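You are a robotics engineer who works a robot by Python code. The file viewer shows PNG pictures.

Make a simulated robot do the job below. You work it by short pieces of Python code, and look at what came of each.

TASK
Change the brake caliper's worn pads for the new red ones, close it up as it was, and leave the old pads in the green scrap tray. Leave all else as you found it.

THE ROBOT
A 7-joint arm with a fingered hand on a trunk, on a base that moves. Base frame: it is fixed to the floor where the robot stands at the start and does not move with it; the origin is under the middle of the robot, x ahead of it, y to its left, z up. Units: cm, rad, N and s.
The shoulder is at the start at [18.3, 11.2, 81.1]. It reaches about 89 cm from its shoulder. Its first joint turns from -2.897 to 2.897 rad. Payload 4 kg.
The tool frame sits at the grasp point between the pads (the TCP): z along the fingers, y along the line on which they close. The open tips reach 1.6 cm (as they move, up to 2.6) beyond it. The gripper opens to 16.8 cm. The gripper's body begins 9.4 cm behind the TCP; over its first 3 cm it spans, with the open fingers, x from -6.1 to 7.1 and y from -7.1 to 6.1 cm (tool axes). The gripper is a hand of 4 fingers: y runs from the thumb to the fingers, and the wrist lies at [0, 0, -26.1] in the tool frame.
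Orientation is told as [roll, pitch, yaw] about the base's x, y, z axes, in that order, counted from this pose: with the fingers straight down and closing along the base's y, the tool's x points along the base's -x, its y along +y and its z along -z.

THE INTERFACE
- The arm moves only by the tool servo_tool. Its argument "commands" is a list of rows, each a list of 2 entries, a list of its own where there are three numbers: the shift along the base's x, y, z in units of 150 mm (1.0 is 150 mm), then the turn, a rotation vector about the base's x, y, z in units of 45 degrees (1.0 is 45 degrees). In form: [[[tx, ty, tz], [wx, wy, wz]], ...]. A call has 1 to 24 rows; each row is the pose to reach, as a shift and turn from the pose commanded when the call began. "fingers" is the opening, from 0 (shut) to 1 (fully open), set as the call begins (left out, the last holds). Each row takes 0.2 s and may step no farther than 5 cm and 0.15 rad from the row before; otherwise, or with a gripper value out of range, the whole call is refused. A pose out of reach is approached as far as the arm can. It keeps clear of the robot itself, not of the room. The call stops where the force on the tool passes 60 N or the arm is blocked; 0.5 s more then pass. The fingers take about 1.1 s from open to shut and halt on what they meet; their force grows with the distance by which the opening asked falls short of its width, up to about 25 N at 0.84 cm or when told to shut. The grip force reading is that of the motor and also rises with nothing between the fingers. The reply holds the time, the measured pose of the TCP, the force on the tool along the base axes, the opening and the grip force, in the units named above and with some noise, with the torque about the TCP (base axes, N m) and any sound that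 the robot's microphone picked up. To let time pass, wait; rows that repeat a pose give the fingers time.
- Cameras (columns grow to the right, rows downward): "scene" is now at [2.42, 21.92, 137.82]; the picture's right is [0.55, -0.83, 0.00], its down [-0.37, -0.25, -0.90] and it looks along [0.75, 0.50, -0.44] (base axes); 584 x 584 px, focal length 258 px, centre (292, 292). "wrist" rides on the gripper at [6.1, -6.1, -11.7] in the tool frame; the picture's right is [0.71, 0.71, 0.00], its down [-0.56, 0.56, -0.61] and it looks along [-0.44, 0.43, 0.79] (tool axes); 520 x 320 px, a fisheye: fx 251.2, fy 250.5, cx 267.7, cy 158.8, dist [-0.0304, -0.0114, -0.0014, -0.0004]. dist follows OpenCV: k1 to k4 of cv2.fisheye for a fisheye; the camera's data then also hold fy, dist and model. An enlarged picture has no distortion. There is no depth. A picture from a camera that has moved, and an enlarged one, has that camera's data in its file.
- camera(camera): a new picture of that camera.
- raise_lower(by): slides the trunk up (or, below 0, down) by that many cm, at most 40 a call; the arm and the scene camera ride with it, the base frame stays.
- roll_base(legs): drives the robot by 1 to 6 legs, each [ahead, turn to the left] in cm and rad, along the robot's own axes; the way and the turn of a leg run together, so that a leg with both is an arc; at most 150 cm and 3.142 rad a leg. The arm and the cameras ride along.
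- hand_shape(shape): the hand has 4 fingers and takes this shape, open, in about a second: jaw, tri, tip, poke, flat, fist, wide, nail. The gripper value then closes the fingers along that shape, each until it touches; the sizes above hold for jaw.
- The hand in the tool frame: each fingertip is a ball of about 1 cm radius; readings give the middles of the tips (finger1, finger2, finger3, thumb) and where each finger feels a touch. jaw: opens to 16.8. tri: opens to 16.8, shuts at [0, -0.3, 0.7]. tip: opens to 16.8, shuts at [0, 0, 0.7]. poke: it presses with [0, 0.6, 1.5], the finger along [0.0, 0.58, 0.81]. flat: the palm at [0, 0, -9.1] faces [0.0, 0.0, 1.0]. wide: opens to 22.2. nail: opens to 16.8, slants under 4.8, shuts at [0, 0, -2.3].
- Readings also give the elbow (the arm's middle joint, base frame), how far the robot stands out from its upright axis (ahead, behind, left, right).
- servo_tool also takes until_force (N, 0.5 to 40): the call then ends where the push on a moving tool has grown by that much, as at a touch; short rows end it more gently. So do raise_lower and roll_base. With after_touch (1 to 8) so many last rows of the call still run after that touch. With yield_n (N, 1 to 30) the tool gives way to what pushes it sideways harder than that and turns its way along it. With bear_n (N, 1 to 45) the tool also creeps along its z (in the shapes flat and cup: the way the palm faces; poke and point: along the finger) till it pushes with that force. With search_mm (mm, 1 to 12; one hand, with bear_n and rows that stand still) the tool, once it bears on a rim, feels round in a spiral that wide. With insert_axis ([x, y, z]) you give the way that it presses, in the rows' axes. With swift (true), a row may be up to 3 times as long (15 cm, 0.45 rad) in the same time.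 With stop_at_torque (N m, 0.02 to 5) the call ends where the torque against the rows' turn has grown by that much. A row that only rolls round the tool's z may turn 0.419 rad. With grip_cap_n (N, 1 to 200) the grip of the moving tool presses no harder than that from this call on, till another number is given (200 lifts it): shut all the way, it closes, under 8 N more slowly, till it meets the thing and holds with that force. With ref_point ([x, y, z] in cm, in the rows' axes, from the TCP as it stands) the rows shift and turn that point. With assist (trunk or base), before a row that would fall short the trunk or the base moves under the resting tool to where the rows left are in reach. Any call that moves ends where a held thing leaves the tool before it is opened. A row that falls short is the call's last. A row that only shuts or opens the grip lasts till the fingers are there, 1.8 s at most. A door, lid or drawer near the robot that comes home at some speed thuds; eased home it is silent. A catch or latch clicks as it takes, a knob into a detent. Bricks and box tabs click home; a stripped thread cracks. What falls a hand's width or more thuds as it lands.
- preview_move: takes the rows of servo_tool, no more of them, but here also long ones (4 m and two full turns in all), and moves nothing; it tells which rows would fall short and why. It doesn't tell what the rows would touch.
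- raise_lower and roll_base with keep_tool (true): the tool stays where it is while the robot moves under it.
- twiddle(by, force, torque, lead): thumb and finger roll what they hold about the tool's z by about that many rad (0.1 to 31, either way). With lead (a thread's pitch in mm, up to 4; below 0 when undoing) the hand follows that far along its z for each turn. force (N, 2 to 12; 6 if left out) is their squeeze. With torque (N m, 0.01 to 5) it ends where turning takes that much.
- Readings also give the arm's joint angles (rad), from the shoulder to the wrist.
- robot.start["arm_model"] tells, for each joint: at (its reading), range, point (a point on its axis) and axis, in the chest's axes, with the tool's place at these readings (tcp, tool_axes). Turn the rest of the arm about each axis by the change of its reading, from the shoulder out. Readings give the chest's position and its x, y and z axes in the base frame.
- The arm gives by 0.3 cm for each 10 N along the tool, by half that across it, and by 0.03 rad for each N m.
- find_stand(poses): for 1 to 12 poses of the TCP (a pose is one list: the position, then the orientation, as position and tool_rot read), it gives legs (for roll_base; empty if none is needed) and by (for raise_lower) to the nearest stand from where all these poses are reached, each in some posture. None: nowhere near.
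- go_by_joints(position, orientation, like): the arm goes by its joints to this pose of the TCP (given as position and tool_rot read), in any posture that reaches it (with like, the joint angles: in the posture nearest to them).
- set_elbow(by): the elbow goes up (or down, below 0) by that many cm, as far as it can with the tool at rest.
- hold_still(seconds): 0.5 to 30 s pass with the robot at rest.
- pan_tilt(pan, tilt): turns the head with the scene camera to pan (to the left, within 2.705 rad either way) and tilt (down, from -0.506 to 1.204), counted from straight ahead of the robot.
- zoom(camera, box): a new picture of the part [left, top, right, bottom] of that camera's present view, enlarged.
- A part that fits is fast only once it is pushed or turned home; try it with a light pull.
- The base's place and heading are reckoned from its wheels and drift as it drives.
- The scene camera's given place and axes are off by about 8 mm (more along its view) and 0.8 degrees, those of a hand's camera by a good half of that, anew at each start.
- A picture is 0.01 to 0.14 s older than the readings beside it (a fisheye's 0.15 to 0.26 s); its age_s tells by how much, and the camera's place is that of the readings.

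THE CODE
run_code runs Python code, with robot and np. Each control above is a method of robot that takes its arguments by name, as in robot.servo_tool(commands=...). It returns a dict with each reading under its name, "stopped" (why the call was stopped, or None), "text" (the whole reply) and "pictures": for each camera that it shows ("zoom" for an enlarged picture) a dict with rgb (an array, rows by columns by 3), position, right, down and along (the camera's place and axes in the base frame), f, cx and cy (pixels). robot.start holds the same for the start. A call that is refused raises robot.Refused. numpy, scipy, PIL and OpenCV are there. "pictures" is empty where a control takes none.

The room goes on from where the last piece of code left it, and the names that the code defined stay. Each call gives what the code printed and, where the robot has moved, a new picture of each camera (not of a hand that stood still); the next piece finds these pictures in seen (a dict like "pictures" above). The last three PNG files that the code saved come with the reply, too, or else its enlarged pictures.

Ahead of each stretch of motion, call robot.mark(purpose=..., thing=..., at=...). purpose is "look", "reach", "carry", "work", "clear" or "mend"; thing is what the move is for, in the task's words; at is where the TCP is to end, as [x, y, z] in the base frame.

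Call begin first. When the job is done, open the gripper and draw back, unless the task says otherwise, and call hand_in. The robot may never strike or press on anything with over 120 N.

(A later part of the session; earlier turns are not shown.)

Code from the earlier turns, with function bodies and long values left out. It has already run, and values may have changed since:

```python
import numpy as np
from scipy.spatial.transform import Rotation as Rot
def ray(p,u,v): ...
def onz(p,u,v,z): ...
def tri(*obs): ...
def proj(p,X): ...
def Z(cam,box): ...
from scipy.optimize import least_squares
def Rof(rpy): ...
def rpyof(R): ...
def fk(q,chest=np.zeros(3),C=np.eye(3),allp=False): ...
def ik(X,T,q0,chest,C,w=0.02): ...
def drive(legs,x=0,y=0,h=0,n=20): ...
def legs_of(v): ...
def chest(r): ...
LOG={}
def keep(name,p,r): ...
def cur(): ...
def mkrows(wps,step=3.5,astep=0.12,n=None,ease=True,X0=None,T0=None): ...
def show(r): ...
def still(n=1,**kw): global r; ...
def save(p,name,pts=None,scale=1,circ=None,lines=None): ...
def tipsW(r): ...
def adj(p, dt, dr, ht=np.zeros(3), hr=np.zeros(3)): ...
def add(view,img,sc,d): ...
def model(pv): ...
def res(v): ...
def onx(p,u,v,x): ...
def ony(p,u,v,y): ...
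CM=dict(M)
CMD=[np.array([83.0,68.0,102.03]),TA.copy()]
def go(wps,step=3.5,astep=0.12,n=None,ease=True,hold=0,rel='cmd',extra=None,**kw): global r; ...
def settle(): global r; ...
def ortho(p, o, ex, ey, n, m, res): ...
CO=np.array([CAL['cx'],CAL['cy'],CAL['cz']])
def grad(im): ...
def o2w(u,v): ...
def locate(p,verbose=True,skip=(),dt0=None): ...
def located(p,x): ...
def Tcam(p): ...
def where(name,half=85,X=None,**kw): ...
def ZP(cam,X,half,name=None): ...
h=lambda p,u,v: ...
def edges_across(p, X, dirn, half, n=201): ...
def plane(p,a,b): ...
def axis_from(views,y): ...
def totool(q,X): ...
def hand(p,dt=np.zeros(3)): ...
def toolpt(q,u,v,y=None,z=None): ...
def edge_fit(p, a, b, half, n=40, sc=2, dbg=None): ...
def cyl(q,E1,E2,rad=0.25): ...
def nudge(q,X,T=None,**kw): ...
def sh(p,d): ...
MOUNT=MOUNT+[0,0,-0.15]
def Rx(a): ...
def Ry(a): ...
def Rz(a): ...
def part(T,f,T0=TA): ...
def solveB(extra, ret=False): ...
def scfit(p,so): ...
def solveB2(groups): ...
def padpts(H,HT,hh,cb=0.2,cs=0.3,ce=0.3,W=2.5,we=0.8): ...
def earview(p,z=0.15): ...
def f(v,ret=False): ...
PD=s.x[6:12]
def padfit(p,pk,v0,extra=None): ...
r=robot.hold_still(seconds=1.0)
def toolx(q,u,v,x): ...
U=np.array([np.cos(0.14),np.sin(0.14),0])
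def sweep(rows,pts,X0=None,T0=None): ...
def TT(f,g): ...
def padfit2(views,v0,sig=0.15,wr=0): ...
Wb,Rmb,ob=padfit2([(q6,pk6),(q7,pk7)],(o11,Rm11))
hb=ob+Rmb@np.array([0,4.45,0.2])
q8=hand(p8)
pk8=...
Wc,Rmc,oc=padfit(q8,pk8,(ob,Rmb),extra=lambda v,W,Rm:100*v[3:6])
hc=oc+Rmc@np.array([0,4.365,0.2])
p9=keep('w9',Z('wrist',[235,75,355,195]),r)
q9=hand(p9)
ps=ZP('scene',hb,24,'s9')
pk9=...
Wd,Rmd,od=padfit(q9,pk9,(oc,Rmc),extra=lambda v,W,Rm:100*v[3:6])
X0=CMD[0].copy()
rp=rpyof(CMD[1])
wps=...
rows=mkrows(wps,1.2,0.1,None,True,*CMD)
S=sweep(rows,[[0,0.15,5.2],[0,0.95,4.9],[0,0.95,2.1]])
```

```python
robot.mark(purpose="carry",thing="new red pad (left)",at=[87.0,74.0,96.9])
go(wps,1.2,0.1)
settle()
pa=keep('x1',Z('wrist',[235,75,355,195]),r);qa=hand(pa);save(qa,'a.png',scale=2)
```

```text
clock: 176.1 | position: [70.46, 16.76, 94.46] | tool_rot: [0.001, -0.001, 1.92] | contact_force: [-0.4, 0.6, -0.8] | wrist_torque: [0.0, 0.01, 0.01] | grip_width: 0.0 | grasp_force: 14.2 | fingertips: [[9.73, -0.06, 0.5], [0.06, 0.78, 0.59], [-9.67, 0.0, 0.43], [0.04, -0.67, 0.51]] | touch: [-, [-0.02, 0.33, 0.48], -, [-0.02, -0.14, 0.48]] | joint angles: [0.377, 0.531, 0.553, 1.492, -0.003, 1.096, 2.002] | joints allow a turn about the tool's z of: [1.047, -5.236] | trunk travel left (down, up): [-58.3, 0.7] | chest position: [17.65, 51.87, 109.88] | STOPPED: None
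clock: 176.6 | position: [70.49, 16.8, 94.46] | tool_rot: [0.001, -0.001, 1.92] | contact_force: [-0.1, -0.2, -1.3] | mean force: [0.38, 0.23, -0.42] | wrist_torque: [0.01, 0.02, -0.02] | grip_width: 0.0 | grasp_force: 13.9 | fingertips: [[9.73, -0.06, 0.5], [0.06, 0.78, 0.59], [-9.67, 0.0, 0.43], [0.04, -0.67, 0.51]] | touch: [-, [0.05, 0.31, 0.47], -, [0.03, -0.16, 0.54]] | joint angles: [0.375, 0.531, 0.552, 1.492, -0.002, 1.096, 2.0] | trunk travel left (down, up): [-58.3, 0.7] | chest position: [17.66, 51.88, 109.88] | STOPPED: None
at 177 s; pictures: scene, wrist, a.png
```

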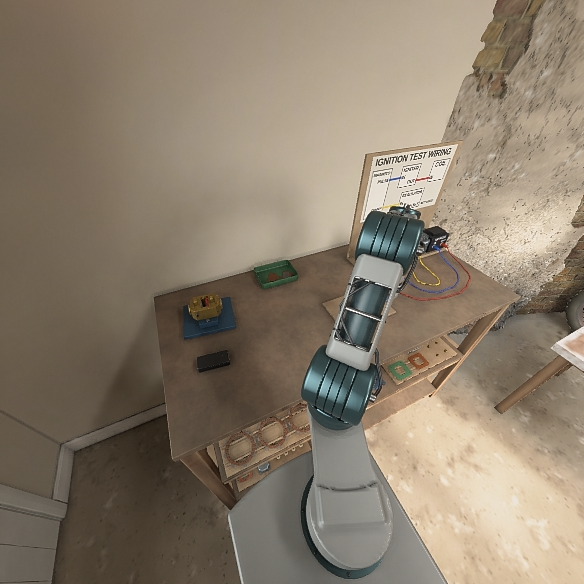

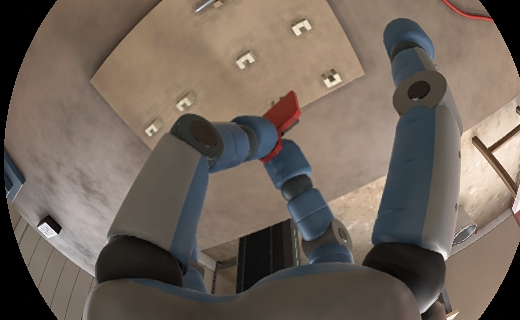

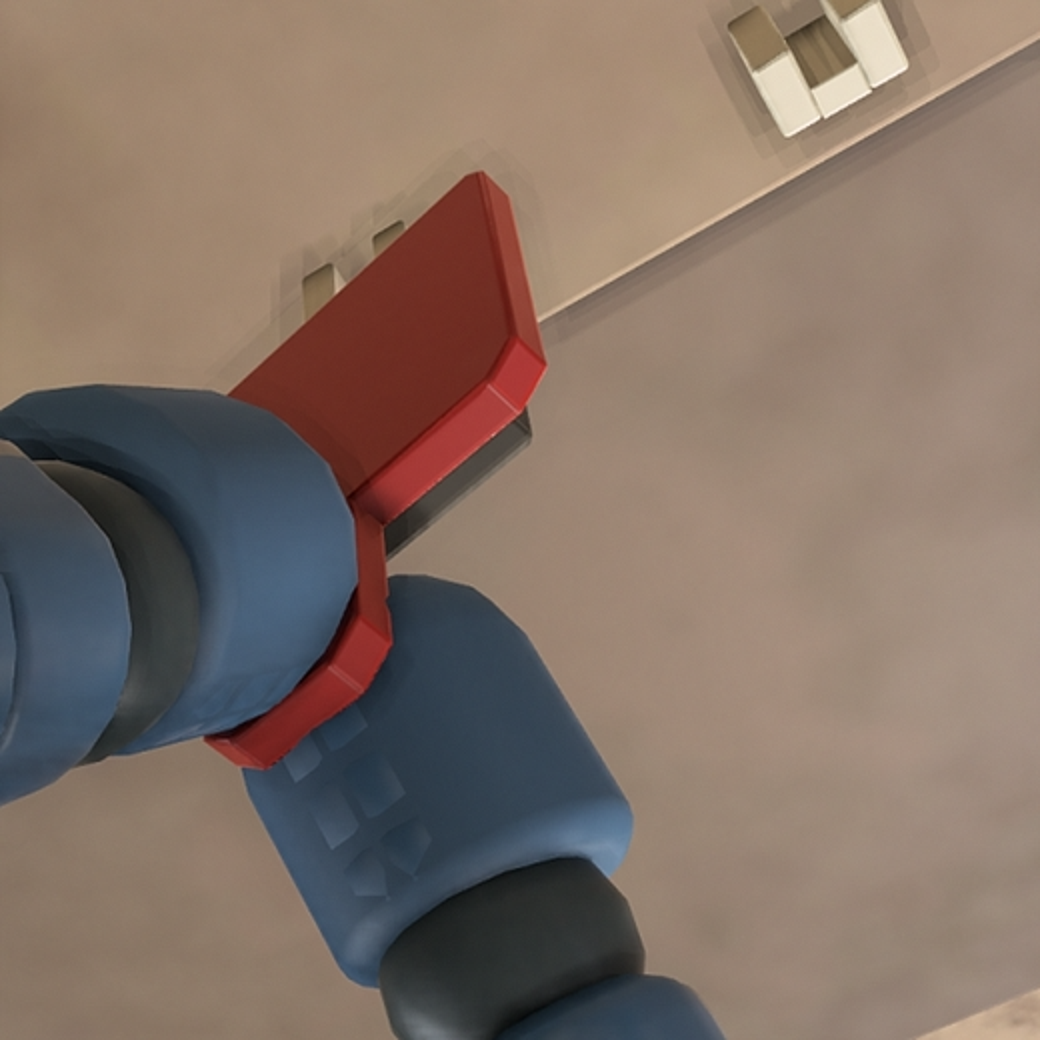

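```python
for k in ['wc','wd','we','wf','wg']: print(k,LOG[k]['tcp'],rpyof(LOG[k]['T']).round(2),LOG[k]['q'])
TL=Rof([0,0,np.pi-0.001])
wps=[(CMD[0]+[2.0,5,3.5],Rof([0,0,2.03])),(np.array([82.5,58,102.3]),Rof([0,0,2.9])),(np.array([86.7,72.8,101.6]),Rof([0,0,3.13])),(np.array([86.9,73.95,99.8]),TL)]
rows=mkrows(wps,3.6,0.12,None,True,*CMD);print(len(rows))
S=sweep(rows,[[0,0.15,5.1],[9.7,0,1.6],[-9.7,0,1.6]]);print(S.round(1).reshape(len(S),-1)[-9:])
print(robot.preview_move(commands=rows)['text'])
print(ik(wps[-1][0],TL,np.array(r['joint angles']),*chest(r)))
```

```text
wc [86.73 72.18 99.43] [-0.   -0.   -1.57] [-0.208  0.024  0.764  0.841  0.017  1.538  0.276]
wd [87.11 72.01 98.22] [-0.   -0.   -1.57] [-0.204  0.026  0.784  0.848  0.016  1.511  0.274]
we [87.2  72.06 97.84] [-0.   -0.   -1.57] [-0.206  0.026  0.787  0.855  0.009  1.499  0.281]
wf [87.05 71.99 94.76] [-0.   -0.   -1.57] [-0.206  0.03   0.78   0.976  0.005  1.389  0.281]
wg [86.93 74.   95.06] [-0.   -0.   -1.57] [-0.227  0.019  0.805  0.923  0.005  1.415  0.314]
21
[[ 81.2  53.3  97.1  90.4  50.3 100.6  72.1  56.6 100.6]
 [ 82.1  56.5  97.2  91.5  54.1 100.7  72.8  59.2 100.7]
 [ 83.   59.7  97.2  92.5  57.8 100.7  73.5  61.9 100.7]
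 [ 84.   62.9  97.1  93.6  61.6 100.6  74.4  64.6 100.6]
 [ 84.9  66.1  97.1  94.6  65.2 100.6  75.3  67.2 100.6]
 [ 85.7  68.8  96.9  95.4  68.4 100.4  76.1  69.5 100.4]
 [ 86.3  71.   96.7  96.   70.9 100.2  76.6  71.5 100.2]
 [ 86.7  72.7  96.5  96.4  72.8 100.   77.   73.  100. ]
 [ 86.9  73.8  94.7  96.6  73.9  98.2  77.2  74.   98.2]]
every row is in reach
fingertips at the last pose, as now bent (base frame): [[96.6, 73.9, 99.3], [86.8, 73.0, 99.2], [77.1, 73.8, 99.2], [86.8, 74.5, 99.2]]
(array([-0.23 ,  0.021,  0.803,  0.881,  0.003,  1.458,  1.89 ]), np.float64(6.424206212428763e-05))
at 177 s; pictures: scene, wrist
```

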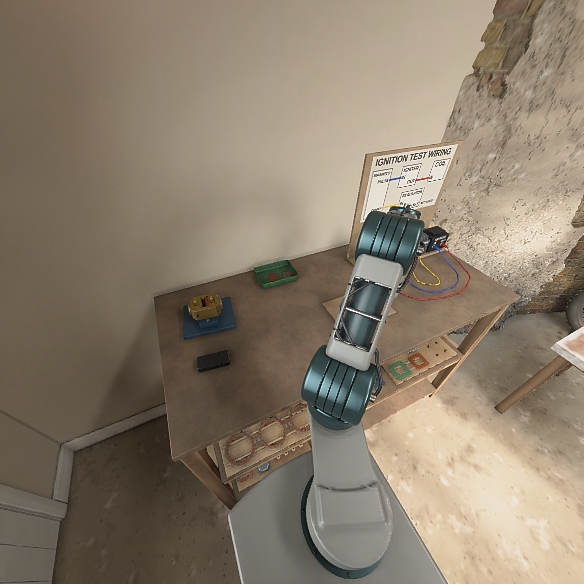

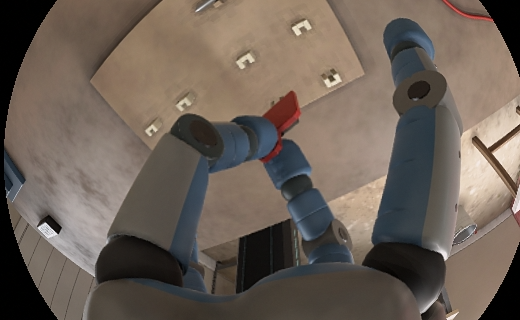

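```python
psf=robot.camera(camera='scene')['pictures']['scene']
bk=[onz(psf,u,v,85.2) for u,v in [(153,296),(250,270),(345,245)]];print(np.round(bk,1))
assert min(b[0] for b in bk)>100
wps=[(CMD[0]+[2.0,5,3.0],Rof([0,0,2.03])),(np.array([82.5,58,101.2]),Rof([0,0,2.9])),(np.array([86.9,73.95,100.7]),TL)]
rows=mkrows(wps,3.6,0.12,None,True,*CMD);print(len(rows))
t=robot.preview_move(commands=rows)['text'];print(t);assert 'every row' in t
go(wps,3.6,0.12)
settle()
qq=where('x2',85);save(qq,'a.png',pts=list(CM.values()) if isinstance(CM,dict) else CM,scale=2)
```

```text
[[105.2  94.8  85.2]
 [110.   55.2  85.2]
 [115.6   6.3  85.2]]
21
every row is in reach
fingertips at the last pose, as now bent (base frame): [[96.6, 73.9, 100.2], [86.8, 73.0, 100.1], [77.1, 73.8, 100.1], [86.8, 74.5, 100.1]]
clock: 181.3 | position: [86.55, 73.75, 100.53] | tool_rot: [0.002, 0.0, 3.139] | contact_force: [-0.1, -0.4, -0.7] | wrist_torque: [-0.02, -0.02, 0.01] | grip_width: 0.0 | grasp_force: 13.6 | fingertips: [[9.73, -0.06, 0.5], [0.06, 0.78, 0.59], [-9.67, 0.0, 0.43], [0.04, -0.67, 0.51]] | touch: [-, [-0.01, 0.19, 0.48], -, [0.03, -0.07, 0.54]] | joint angles: [-0.241, 0.035, 0.777, 0.902, 0.026, 1.463, 1.868] | joints allow a turn about the tool's z of: [1.745, -5.585] | trunk travel left (down, up): [-58.3, 0.7] | chest position: [17.66, 51.89, 109.89] | STOPPED: None
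clock: 181.8 | position: [86.57, 73.75, 100.54] | tool_rot: [0.001, 0.0, 3.139] | contact_force: [0.0, 0.0, -0.1] | mean force: [-0.07, -0.08, -0.39] | wrist_torque: [0.02, -0.01, 0.02] | grip_width: 0.0 | grasp_force: 13.7 | fingertips: [[9.73, -0.06, 0.5], [0.06, 0.78, 0.59], [-9.67, 0.0, 0.43], [0.04, -0.67, 0.51]] | touch: [-, [-0.1, 0.26, 0.52], -, [-0.02, -0.15, 0.47]] | joint angles: [-0.241, 0.035, 0.775, 0.906, 0.023, 1.459, 1.869] | trunk travel left (down, up): [-58.3, 0.7] | chest position: [17.66, 51.91, 109.88] | STOPPED: None
locate: n 2 inl 1 med 3.3 dt [ 0.043  0.158 -0.333] dr [ 0.007 -0.032 -0.07 ]
TCP(model) [ 86.7    73.796 100.521] read [86.57, 73.75, 100.54] cmd [ 86.9   73.95 100.7 ] rpy [0.001 0.002 3.137]
at 182 s; pictures: scene, wrist, a.png
```

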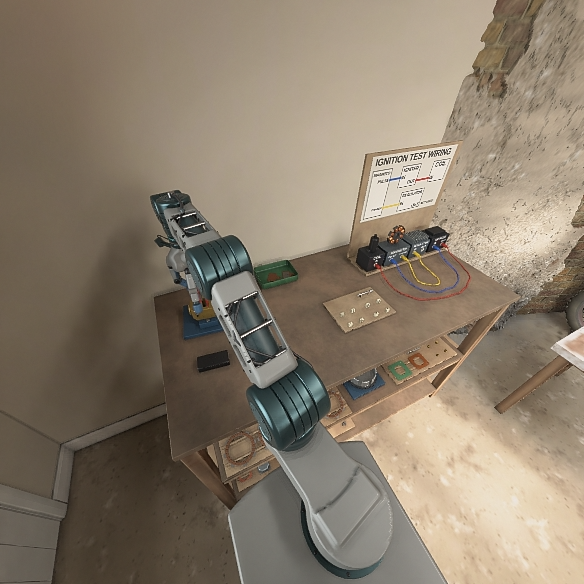

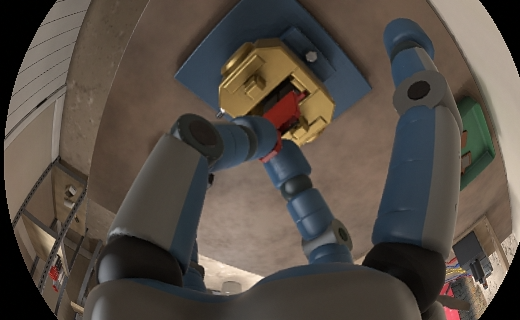

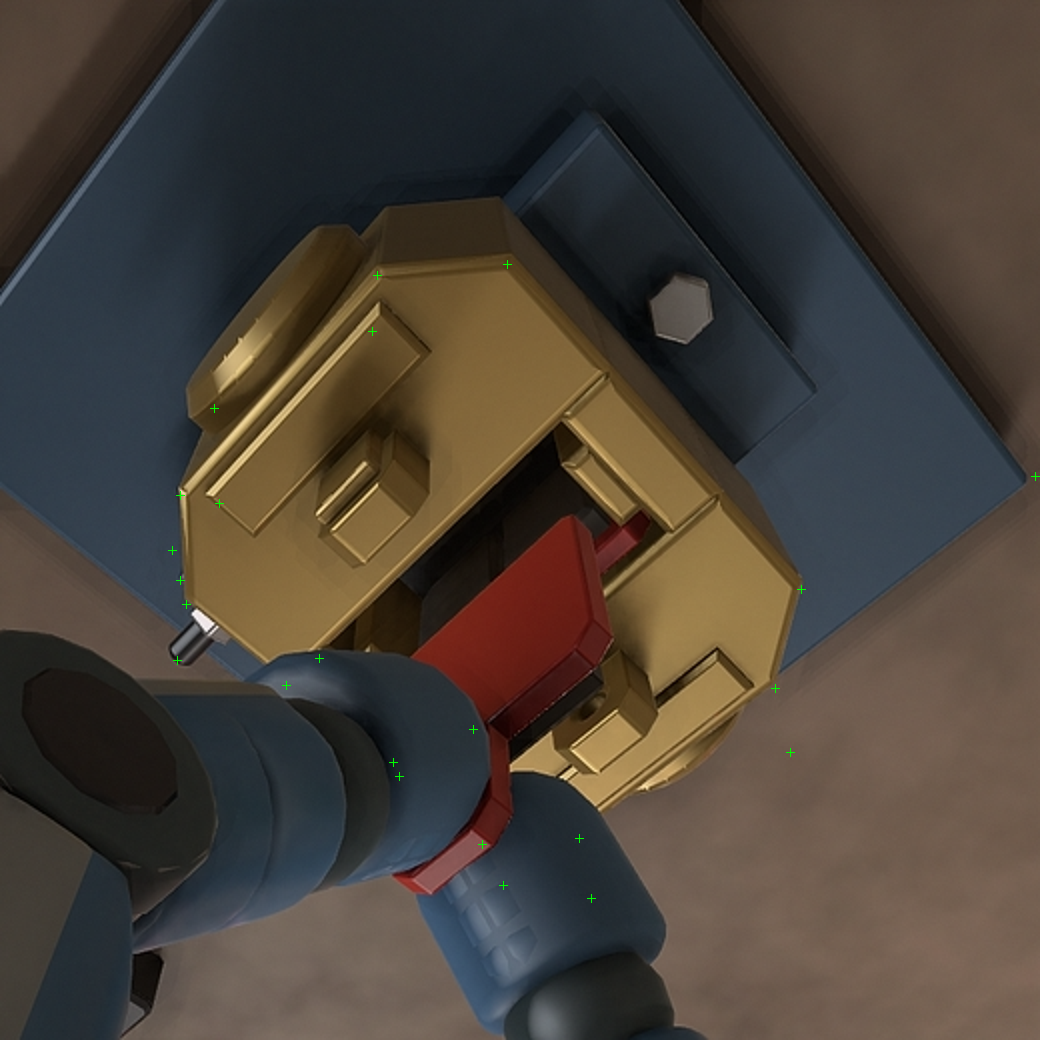

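```python
for k,v in CM.items(): print(k,np.round(v,2))
pb=keep('x3',Z('wrist',[235,60,345,170]),r);qb=hand(pb);save(qb,'a.png',scale=2)
g=LOG['wgL'];save(g,'b.png',pts=list(CM.values()),scale=2)
```

```text
FL [83.47 76.4  93.29]
FR [83.48 69.63 93.29]
BL [90.52 76.42 93.29]
BR [90.53 69.64 93.29]
LF [84.82 77.58 93.29]
LB [89.17 77.58 93.29]
RF [84.83 68.46 93.29]
RB [89.19 68.47 93.29]
sL [83.47 74.32 93.29]
sR [83.48 71.72 93.29]
cFL [84.96 77.43 95.3 ]
pFL [79.54 81.45 86.4 ]
cFR [84.97 68.61 95.3 ]
pFR [79.56 64.5  86.4 ]
cBL [89.03 77.43 95.3 ]
pBL [94.55 81.47 86.4 ]
cBR [89.05 68.62 95.3 ]
pBR [94.57 64.52 86.4 ]
bolt [82.38 73.   89.19]
bL [81.57 75.95 88.82]
bR [81.54 70.17 89.01]
FLb [83.43 76.42 89.06]
LFb [84.77 77.61 89.16]
FRb [83.38 69.61 89.13]
nip [81.97 75.65 92.2 ]
at 182 s; pictures: a.png, b.png
```

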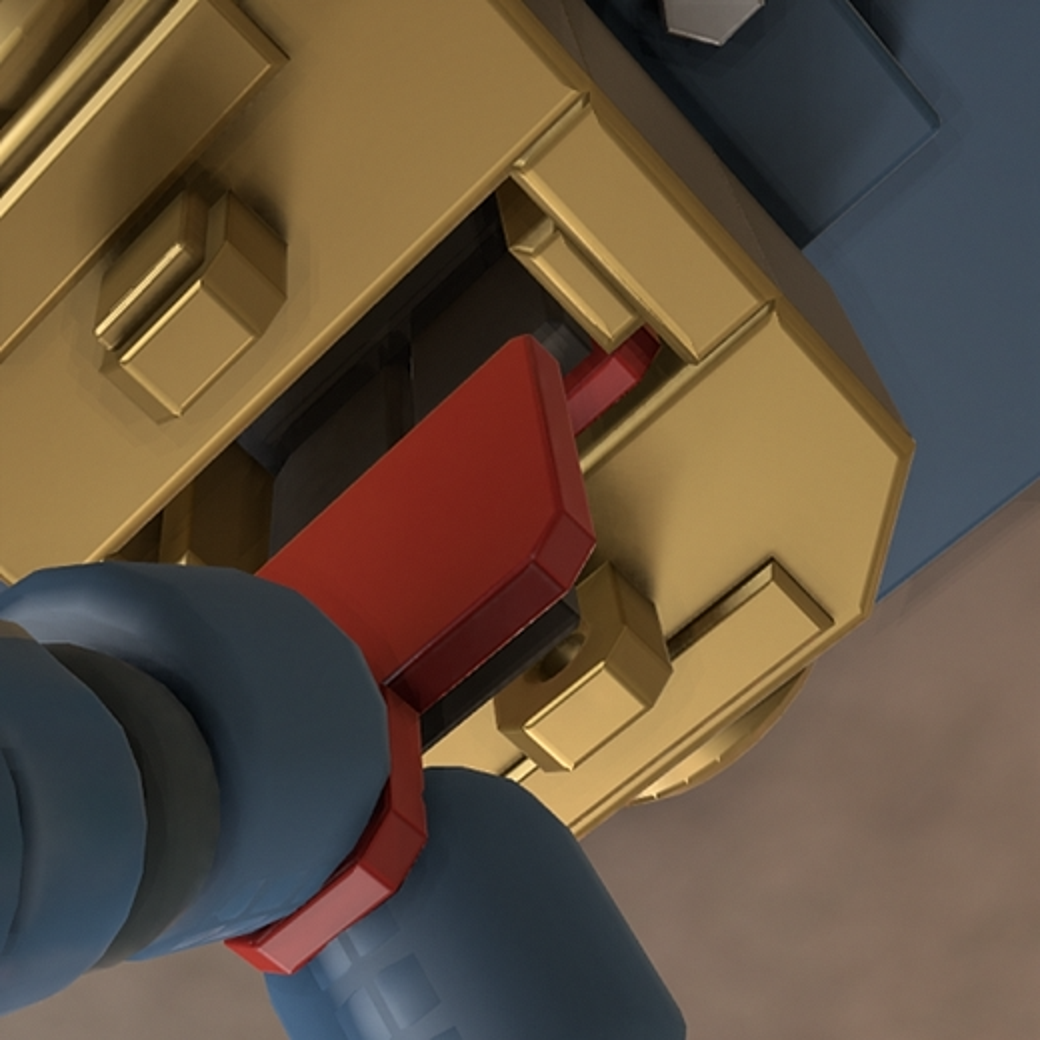

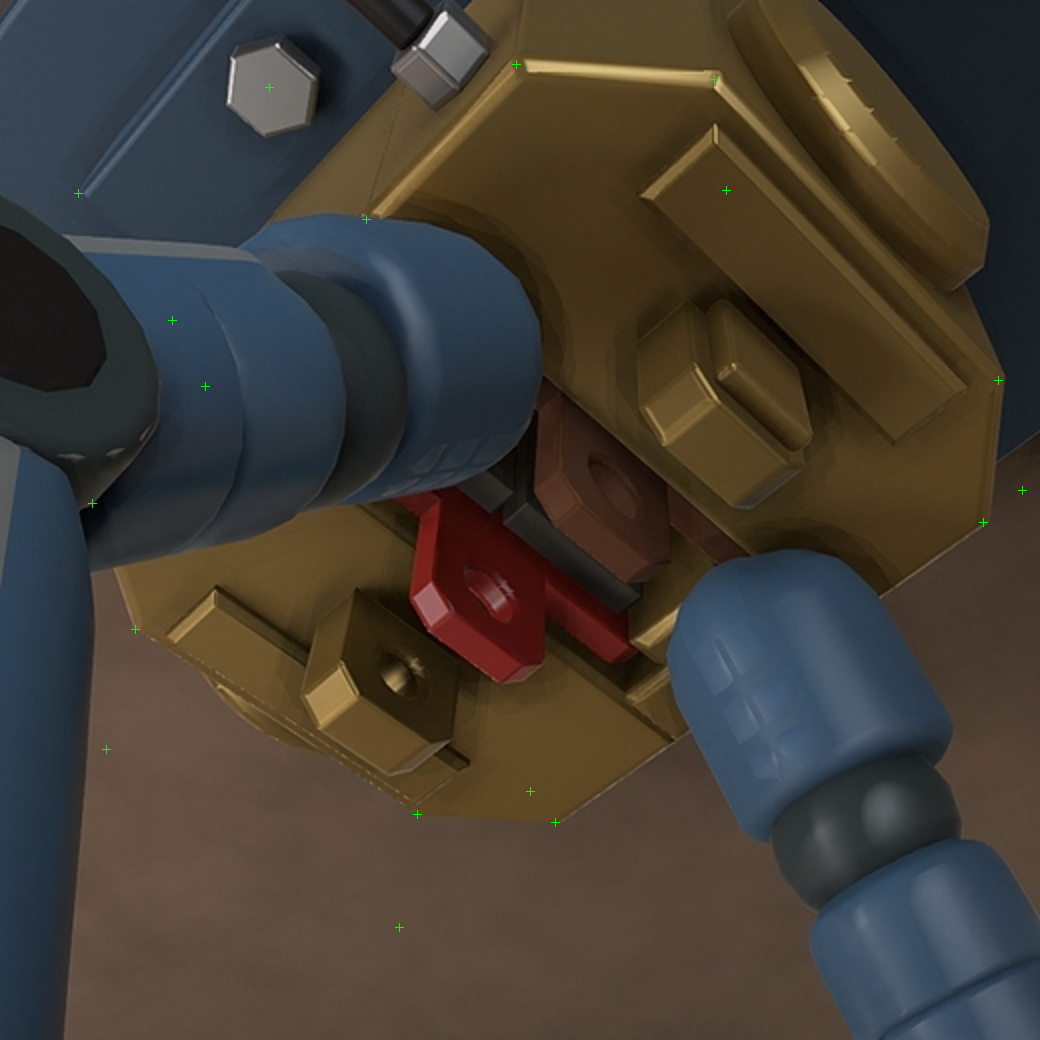

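```python
CM2=dict(CM);CM2['boltB']=np.array([91.62,73.0,89.19]);CM2['sLB']=np.array([90.52,74.32,93.29]);CM2['sRB']=np.array([90.53,71.72,93.29])
def manloc(p,pk,M=CM2,sr=0.004):
    f=lambda y:np.r_[np.concatenate([proj(located(p,y),M[k])[0]-np.array(uv)/2 for k,uv in pk.items()]),y[3:]/sr,y[:3]/0.5]
    s=least_squares(f,np.zeros(6),loss='soft_l1');x=s.x;print('manloc',x.round(3),dict(zip(pk,s.fun[:-6].reshape(-1,2).round(1).tolist())))
    return x
def withx(p,x):
    q=located(p,x);T=Rot.from_rotvec(x[3:]).as_matrix()@Tcam(p);q['Xm']=q['position']-T@MOUNT;q['Tm']=T;q['x']=x;return q
x=manloc(LOG['x2'],dict(LB=(378,271),BL=(510,262),BR=(798,584),RB=(775,682),LF=(182,491),FL=(189,600),pBR=(1025,481),boltB=(681,309),sLB=(607,374),sRB=(717,498)))
qa=withx(LOG['x2'],x);qb=withx(pb,x);print(qa['Xm'],qb['Xm'],rpyof(qa['Tm']))
pkb=dict(b3B=(527,336),s3B=(558,509),s4B=(535,561),s3=(595,543),s4=(568,594),eb2=(419,713),eb2B=(384,684),e4=(426,838),e3=(395,892),e3B=(357,861),e4B=(389,803),e2=(291,974),e1=(264,971),e1B=(226,942))
Rt=q9['Tm'].T@Rmd;ot=totool(q9,od)
We,Rme,oe=padfit(qb,pkb,(qb['Xm']+qb['Tm']@ot,qb['Tm']@Rt),extra=lambda v,W,Rm:np.r_[60*v[3:6],(totool(qb,W['hole']/2+W['holeB']/2)[1]-0.07)/0.03])
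print('bottom mid',oe+Rme@[0,0,0.2],'hole in tool',totool(qb,We['hole']/2+We['holeB']/2));print(Rme.round(3))
sl=[[[x_,74.27,93.29],[x_,71.77,93.29]] for x_ in (84.4,89.65)]+[[[84.4,y_,93.29],[89.65,y_,93.29]] for y_ in (74.27,71.77)]
save(qb,'a.png',pts=list(We.values()),lines=sl,scale=2)
o_=ortho(qb,CO,[0,-1,0],[-1,0,0],400,400,0.02);print(type(o_),np.shape(o_))
```

```text
manloc [-0.055  0.194 -0.099 -0.    -0.005  0.003] {'LB': [0.4, 0.7], 'BL': [-0.9, -0.1], 'BR': [-0.1, 0.6], 'RB': [-1.3, 0.7], 'LF': [0.4, 0.0], 'FL': [-0.2, -0.5], 'pBR': [1.6, -2.8], 'boltB': [-0.3, 0.8], 'sLB': [0.1, -0.4], 'sRB': [0.5, -0.8]}
[ 86.675  73.809 100.729] [ 86.675  73.809 100.729] [0.001 0.007 3.14 ]
padfit [ 0.002 -0.031 -0.093  0.003 -0.005  0.001] 1.0126731602452208
bottom mid [86.858 73.72  95.571] hole in tool [-0.037  0.086  0.799]
[[-0.998 -0.049 -0.028]
 [-0.029  0.     1.   ]
 [-0.049  0.999 -0.002]]
<class 'numpy.ndarray'> (400, 400, 3)
at 182 s; pictures: a.png
```

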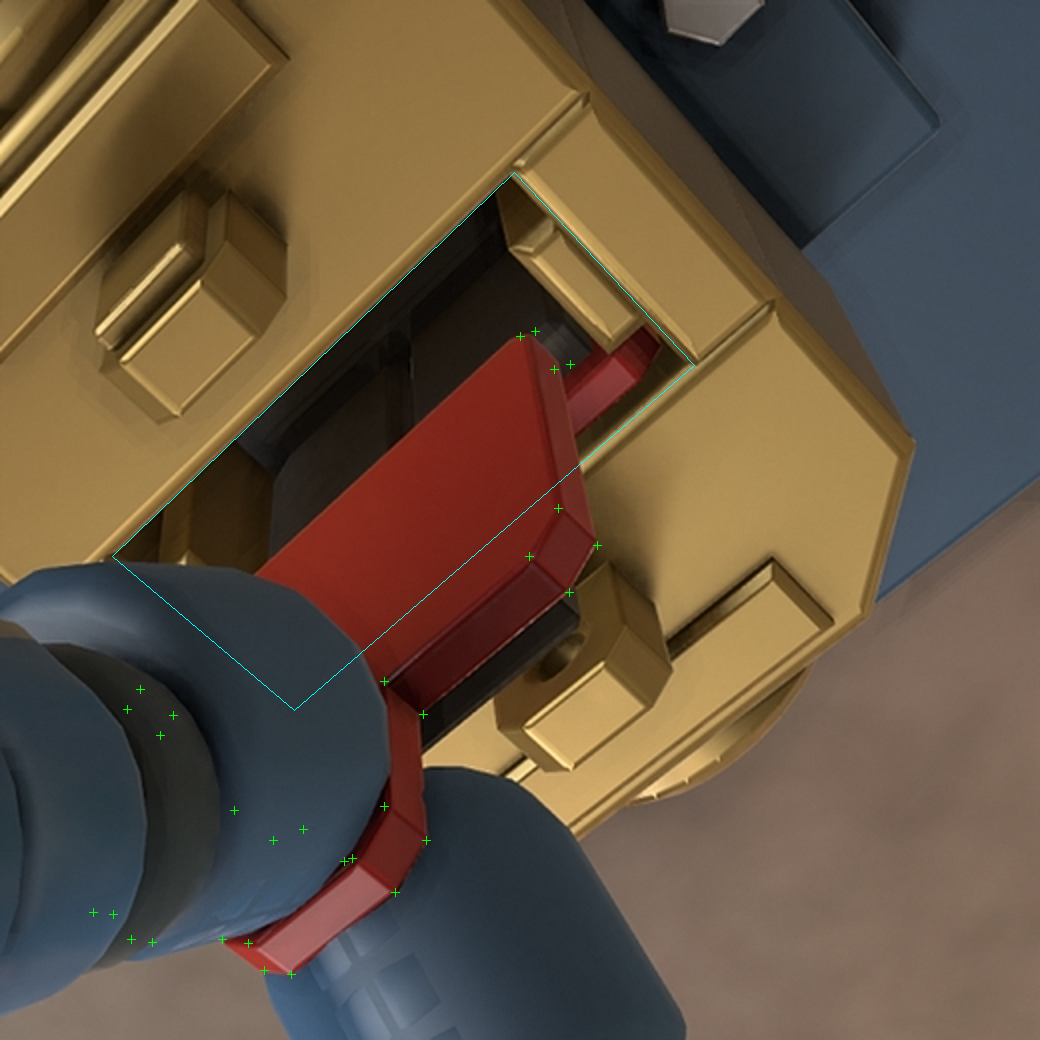

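```python
for nm,(u,v) in dict(a=(549,219),b=(641,316),a2=(541,207)).items(): print(nm,onx(qb,u/2,v/2,89.65))
zr=onx(qb,549/2,219/2,89.65)[2]
for nm,(u,v) in dict(c=(512,250),d=(612,347)).items(): print(nm,onz(qb,u/2,v/2,zr))
print('right pad shoulder',[onx(qb,u/2,v/2,89.5) for u,v in [(645,327),(660,346)]])
pz=keep('x4',Z('wrist',[275,68,320,113]),r);save(withx(pz,x),'a.png',scale=2)
```

```text
a [89.65  73.872 93.658]
b [89.65  72.613 93.608]
a2 [89.65  73.96  93.534]
c [89.242 73.896 93.658]
d [89.289 72.594 93.658]
right pad shoulder [array([89.5  , 72.235, 92.927]), array([89.5  , 72.039, 93.041])]
at 182 s; pictures: a.png
```

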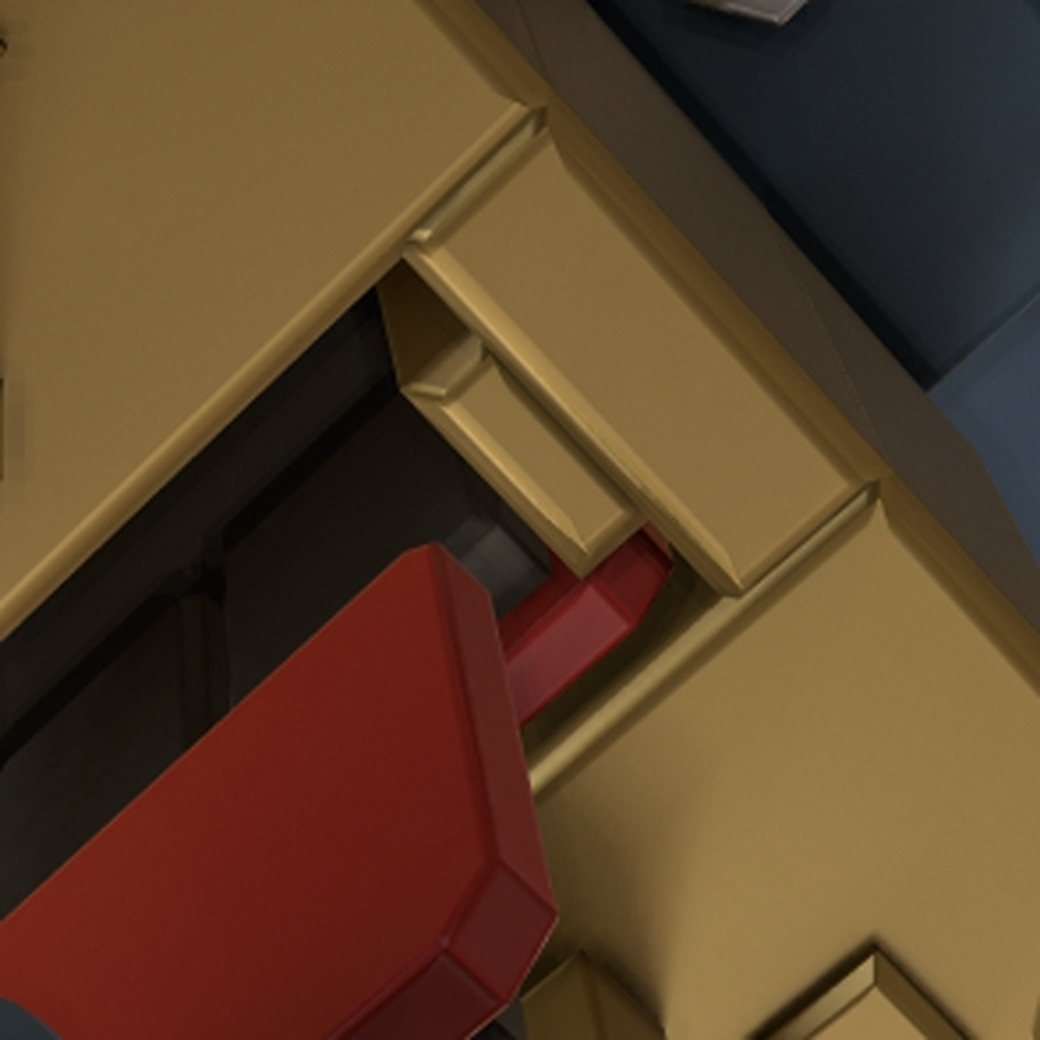

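```python
Rdes=np.array([[-1,0,0],[0,0,1],[0,1,0.]])
rv=Rot.from_matrix(Rdes@Rme.T).as_rotvec()*0.7;print(rv)
dR=Rot.from_rotvec(rv).as_matrix();bm=oe+Rme@[0,0,0.2]
Xn=np.array([87.0,74.0,93.68])-dR@(bm-qb['Xm']);print(Xn)
nudge(qb,Xn,dR@qb['Tm'],step=1.0,n=4,until_force=3)
settle()
pa=keep('x5',Z('wrist',[205,45,375,215]),r);save(pa,'a.png',scale=2)
pb=keep('x6',Z('wrist',[255,65,325,135]),r);save(pb,'b.png',scale=2)
```

```text
[ 0.001  0.034 -0.02 ]
[86.996 74.087 98.842]
clock: 183.1 | position: [87.0, 74.31, 98.72] | tool_rot: [0.001, -0.03, 3.12] | contact_force: [-0.7, 0.8, -1.9] | wrist_torque: [0.02, -0.03, 0.02] | grip_width: 0.0 | grasp_force: 14.3 | fingertips: [[9.73, -0.06, 0.5], [0.06, 0.78, 0.59], [-9.67, 0.0, 0.43], [0.04, -0.67, 0.51]] | touch: [-, [-0.05, 0.33, 0.52], -, [0.02, -0.08, 0.46]] | joint angles: [-0.248, 0.059, 0.867, 0.806, -0.098, 1.496, 1.988] | joints allow a turn about the tool's z of: [1.571, -5.411] | trunk travel left (down, up): [-58.3, 0.7] | chest position: [17.65, 51.9, 109.89] | STOPPED: None
clock: 183.6 | position: [87.01, 74.3, 98.72] | tool_rot: [0.001, -0.03, 3.12] | contact_force: [-0.1, -0.7, -0.7] | mean force: [0.23, -0.19, -0.57] | wrist_torque: [-0.05, 0.02, -0.02] | grip_width: 0.0 | grasp_force: 13.8 | fingertips: [[9.73, -0.06, 0.5], [0.06, 0.78, 0.59], [-9.67, 0.0, 0.43], [0.04, -0.67, 0.51]] | touch: [-, [0.06, 0.31, 0.54], -, [0.08, -0.17, 0.47]] | joint angles: [-0.248, 0.061, 0.867, 0.808, -0.101, 1.494, 1.991] | trunk travel left (down, up): [-58.3, 0.7] | chest position: [17.66, 51.9, 109.88] | STOPPED: None
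at 184 s; pictures: scene, wrist, a.png, b.png
```

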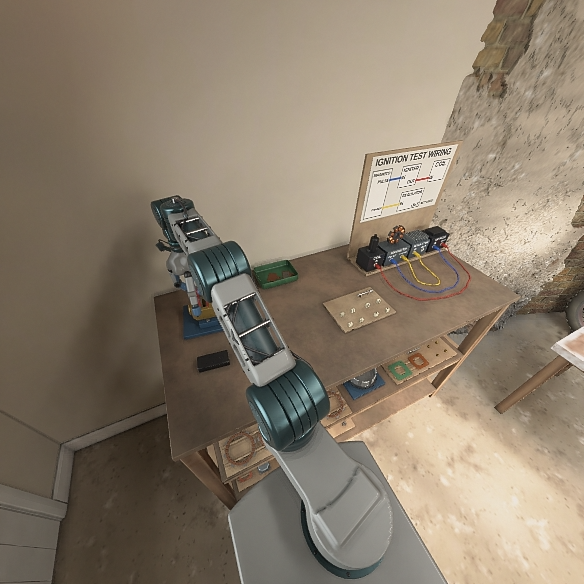

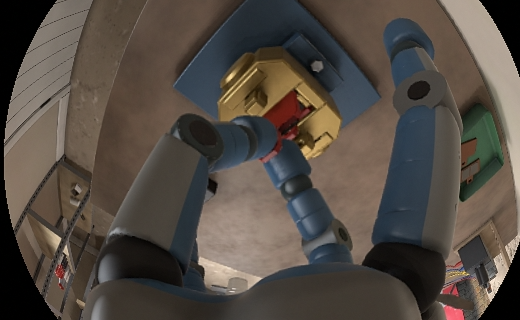

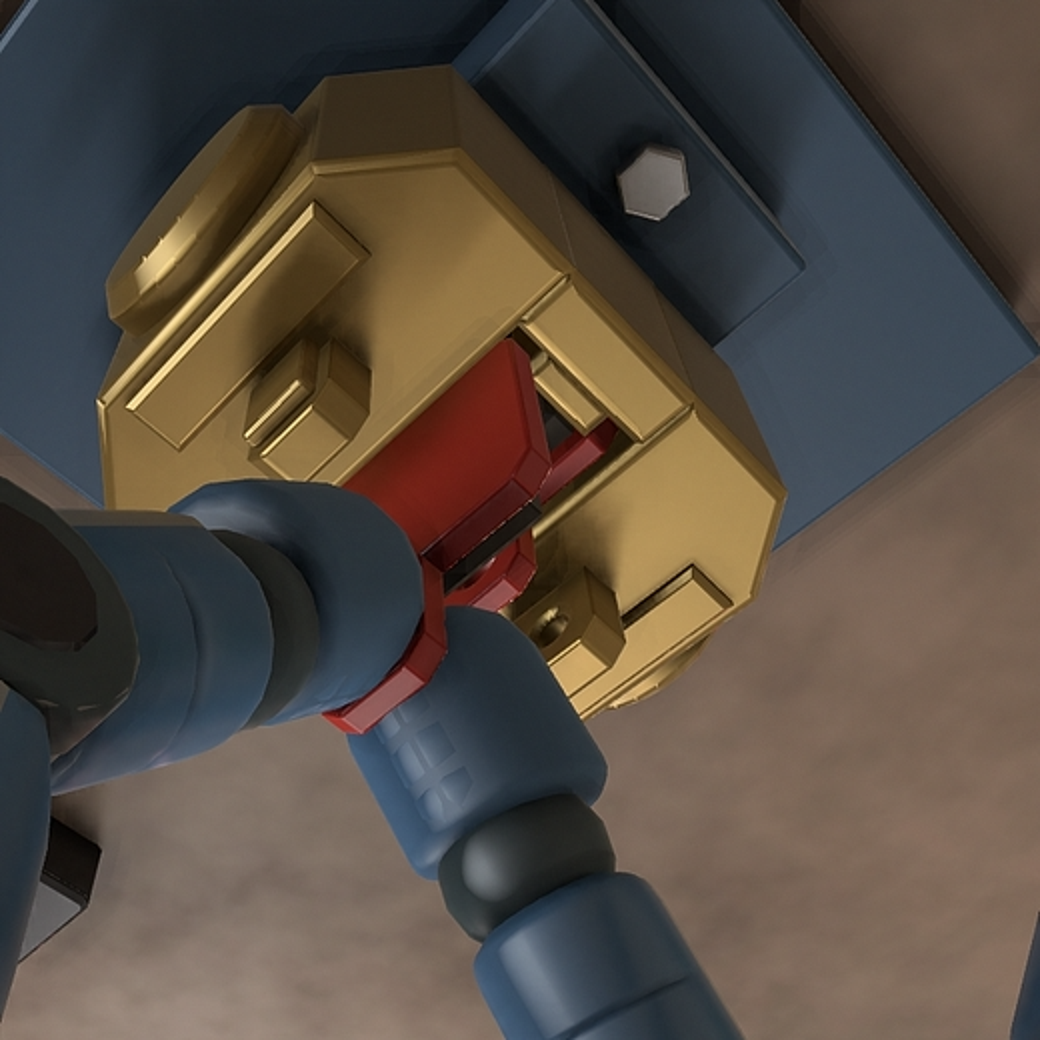

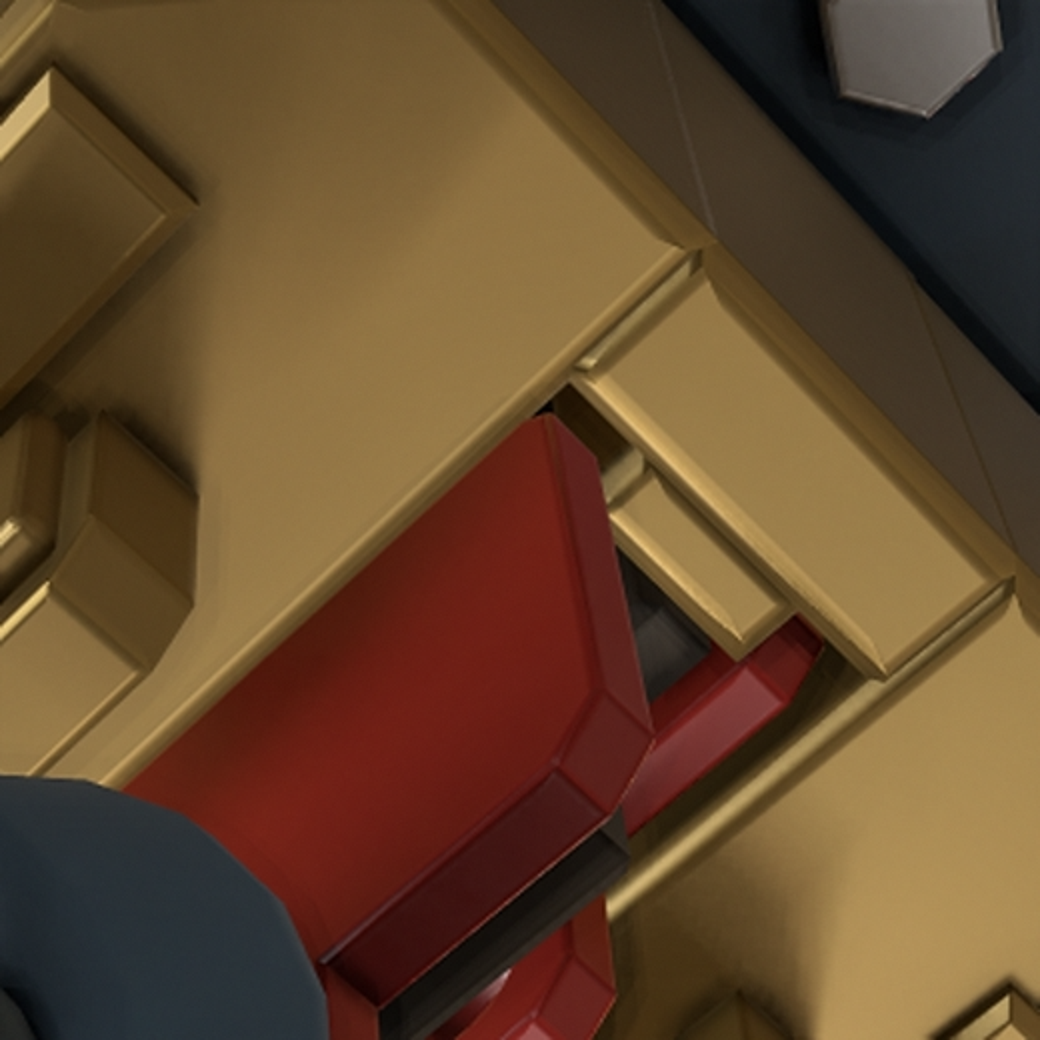

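```python
padT=(qb['Tm'].T@Rme,totool(qb,oe))
x=manloc(pa,dict(LB=(316,168),BL=(459,157),BR=(783,494),RB=(753,596),LF=(101,404),boltB=(654,183),sLB=(569,277),sRB=(692,407)))
qa=withx(pa,x);qb=withx(pb,x);print(qa['Xm'],rpyof(qa['Tm']))
Rp=qb['Tm']@padT[0];op=qb['Xm']+qb['Tm']@padT[1];print('bottom mid',op+Rp@[0,0,0.2]);print(Rp.round(3))
P={k:op+Rp@np.array([a,h_,t]) for k0,(a,h_) in padpts(*PD).items() for k,t in ((k0,0),(k0+'B',0.4))}
print({k:P[k].round(2) for k in ['b1B','b3B','b4B','b4']})
for z in (93.4,93.5,93.6): print(z,[onz(qb,u/2,v/2,z).round(2) for u,v in [(530,419),(125,786),(549,413)]])
print('wall edge',[onz(qb,u/2,v/2,93.2).round(2) for u,v in [(568,383),(535,412)]],'rib',[onz(qb,u/2,v/2,93.2).round(2) for u,v in [(612,515),(738,660),(793,615)]])
save(qb,'a.png',pts=list(P.values()),lines=sl,scale=2)
```

```text
manloc [ 0.165  0.174  0.065 -0.002 -0.001  0.001] {'LB': [-1.1, 1.1], 'BL': [-0.7, 0.1], 'BR': [-0.3, 0.9], 'RB': [0.3, 1.0], 'LF': [1.2, -1.0], 'boltB': [-0.0, 0.2], 'sLB': [0.1, -1.3], 'sRB': [0.7, -1.9]}
[87.14  74.35  98.998] [ 0.003 -0.028  3.121]
bottom mid [87.14  74.253 93.837]
[[-1.    -0.014 -0.01 ]
 [-0.01   0.002  1.   ]
 [-0.014  1.    -0.002]]
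{'b1B': array([84.8 , 74.43, 93.8 ]), 'b3B': array([89.48, 74.48, 93.87]), 'b4B': array([89.64, 74.48, 94.03]), 'b4': array([89.64, 74.08, 94.03])}
93.4 [array([89.34, 74.32, 93.4 ]), array([86.25, 74.35, 93.4 ]), array([89.43, 74.27, 93.4 ])]
93.5 [array([89.36, 74.36, 93.5 ]), array([86.29, 74.38, 93.5 ]), array([89.45, 74.31, 93.5 ])]
93.6 [array([89.39, 74.39, 93.6 ]), array([86.34, 74.42, 93.6 ]), array([89.48, 74.35, 93.6 ])]
wall edge [array([89.56, 74.25, 93.2 ]), array([89.33, 74.26, 93.2 ])] rib [array([89.23, 73.53, 93.2 ]), array([89.14, 72.38, 93.2 ]), array([89.53, 72.37, 93.2 ])]
at 184 s; pictures: a.png
```

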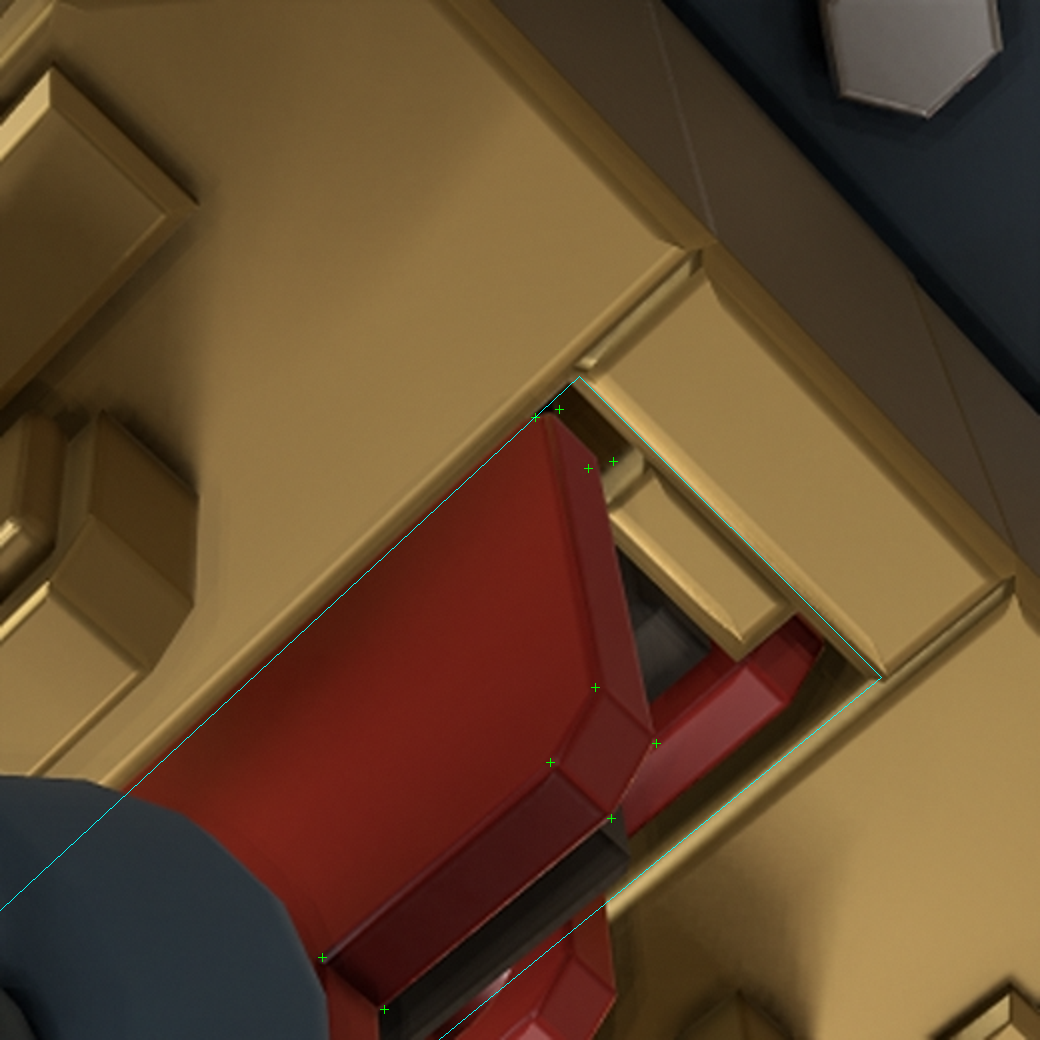

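```python
robot.mark(purpose="carry",thing="new red pad (left)",at=[86.95,74.02,96.7])
X0=CMD[0].copy();Cs=[CMD[0].copy(),CMD[1].copy()]
rows=[[list(np.array(d)/15),[0,0,0]] for d in [(-0.07,-0.27,-0.15),(-0.07,-0.27,-0.3),(-0.07,-0.27,-0.45),(-0.07,-0.27,-0.65),(-0.07,-0.27,-0.85),(-0.07,-0.27,-1.05)]]
r=robot.servo_tool(commands=rows,until_force=2.5);show(r)
if not r['stopped']: CMD[0]=X0+[-0.07,-0.27,-1.05]
else: CMD[0],CMD[1]=cur()
settle()
pa=keep('x7',Z('wrist',[205,45,375,215]),r);save(pa,'a.png',scale=2)
pb=keep('x8',Z('wrist',[255,65,325,135]),r);save(pb,'b.png',scale=2)
```

```text
clock: 185.5 | position: [87.05, 73.93, 98.01] | tool_rot: [0.001, -0.03, 3.12] | contact_force: [-1.0, 0.3, 0.3] | wrist_torque: [-0.01, 0.02, -0.03] | grip_width: 0.0 | grasp_force: 14.3 | fingertips: [[9.73, -0.06, 0.5], [0.06, 0.78, 0.59], [-9.67, 0.0, 0.43], [0.04, -0.67, 0.51]] | touch: [-, [-0.02, 0.2, 0.51], -, [-0.05, -0.24, 0.59]] | joint angles: [-0.244, 0.059, 0.862, 0.841, -0.075, 1.466, 1.965] | joints allow a turn about the tool's z of: [1.745, -5.411] | trunk travel left (down, up): [-58.4, 0.6] | chest position: [17.65, 51.9, 109.88] | stopped in row 6: the force on the tool changed by as much as was asked; the commanded pose now lies on the row's line, as far along as the tool got | STOPPED: stopped in row 6: the force on the tool changed by as much as was asked; the commanded pose now lies on the row's line, as far along as the tool got
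clock: 186.0 | position: [87.05, 73.92, 98.01] | tool_rot: [0.001, -0.03, 3.12] | contact_force: [-0.5, -0.4, -0.5] | mean force: [-0.73, -0.14, 0.1] | wrist_torque: [0.0, 0.02, -0.02] | grip_width: 0.0 | grasp_force: 15.1 | fingertips: [[9.73, -0.06, 0.5], [0.06, 0.78, 0.59], [-9.67, 0.0, 0.43], [0.04, -0.67, 0.51]] | touch: [-, [0.01, 0.18, 0.47], -, [0.0, -0.2, 0.69]] | joint angles: [-0.244, 0.059, 0.862, 0.841, -0.077, 1.466, 1.965] | trunk travel left (down, up): [-58.4, 0.6] | chest position: [17.65, 51.9, 109.88] | STOPPED: None
at 186 s; pictures: scene, wrist, a.png, b.png
```

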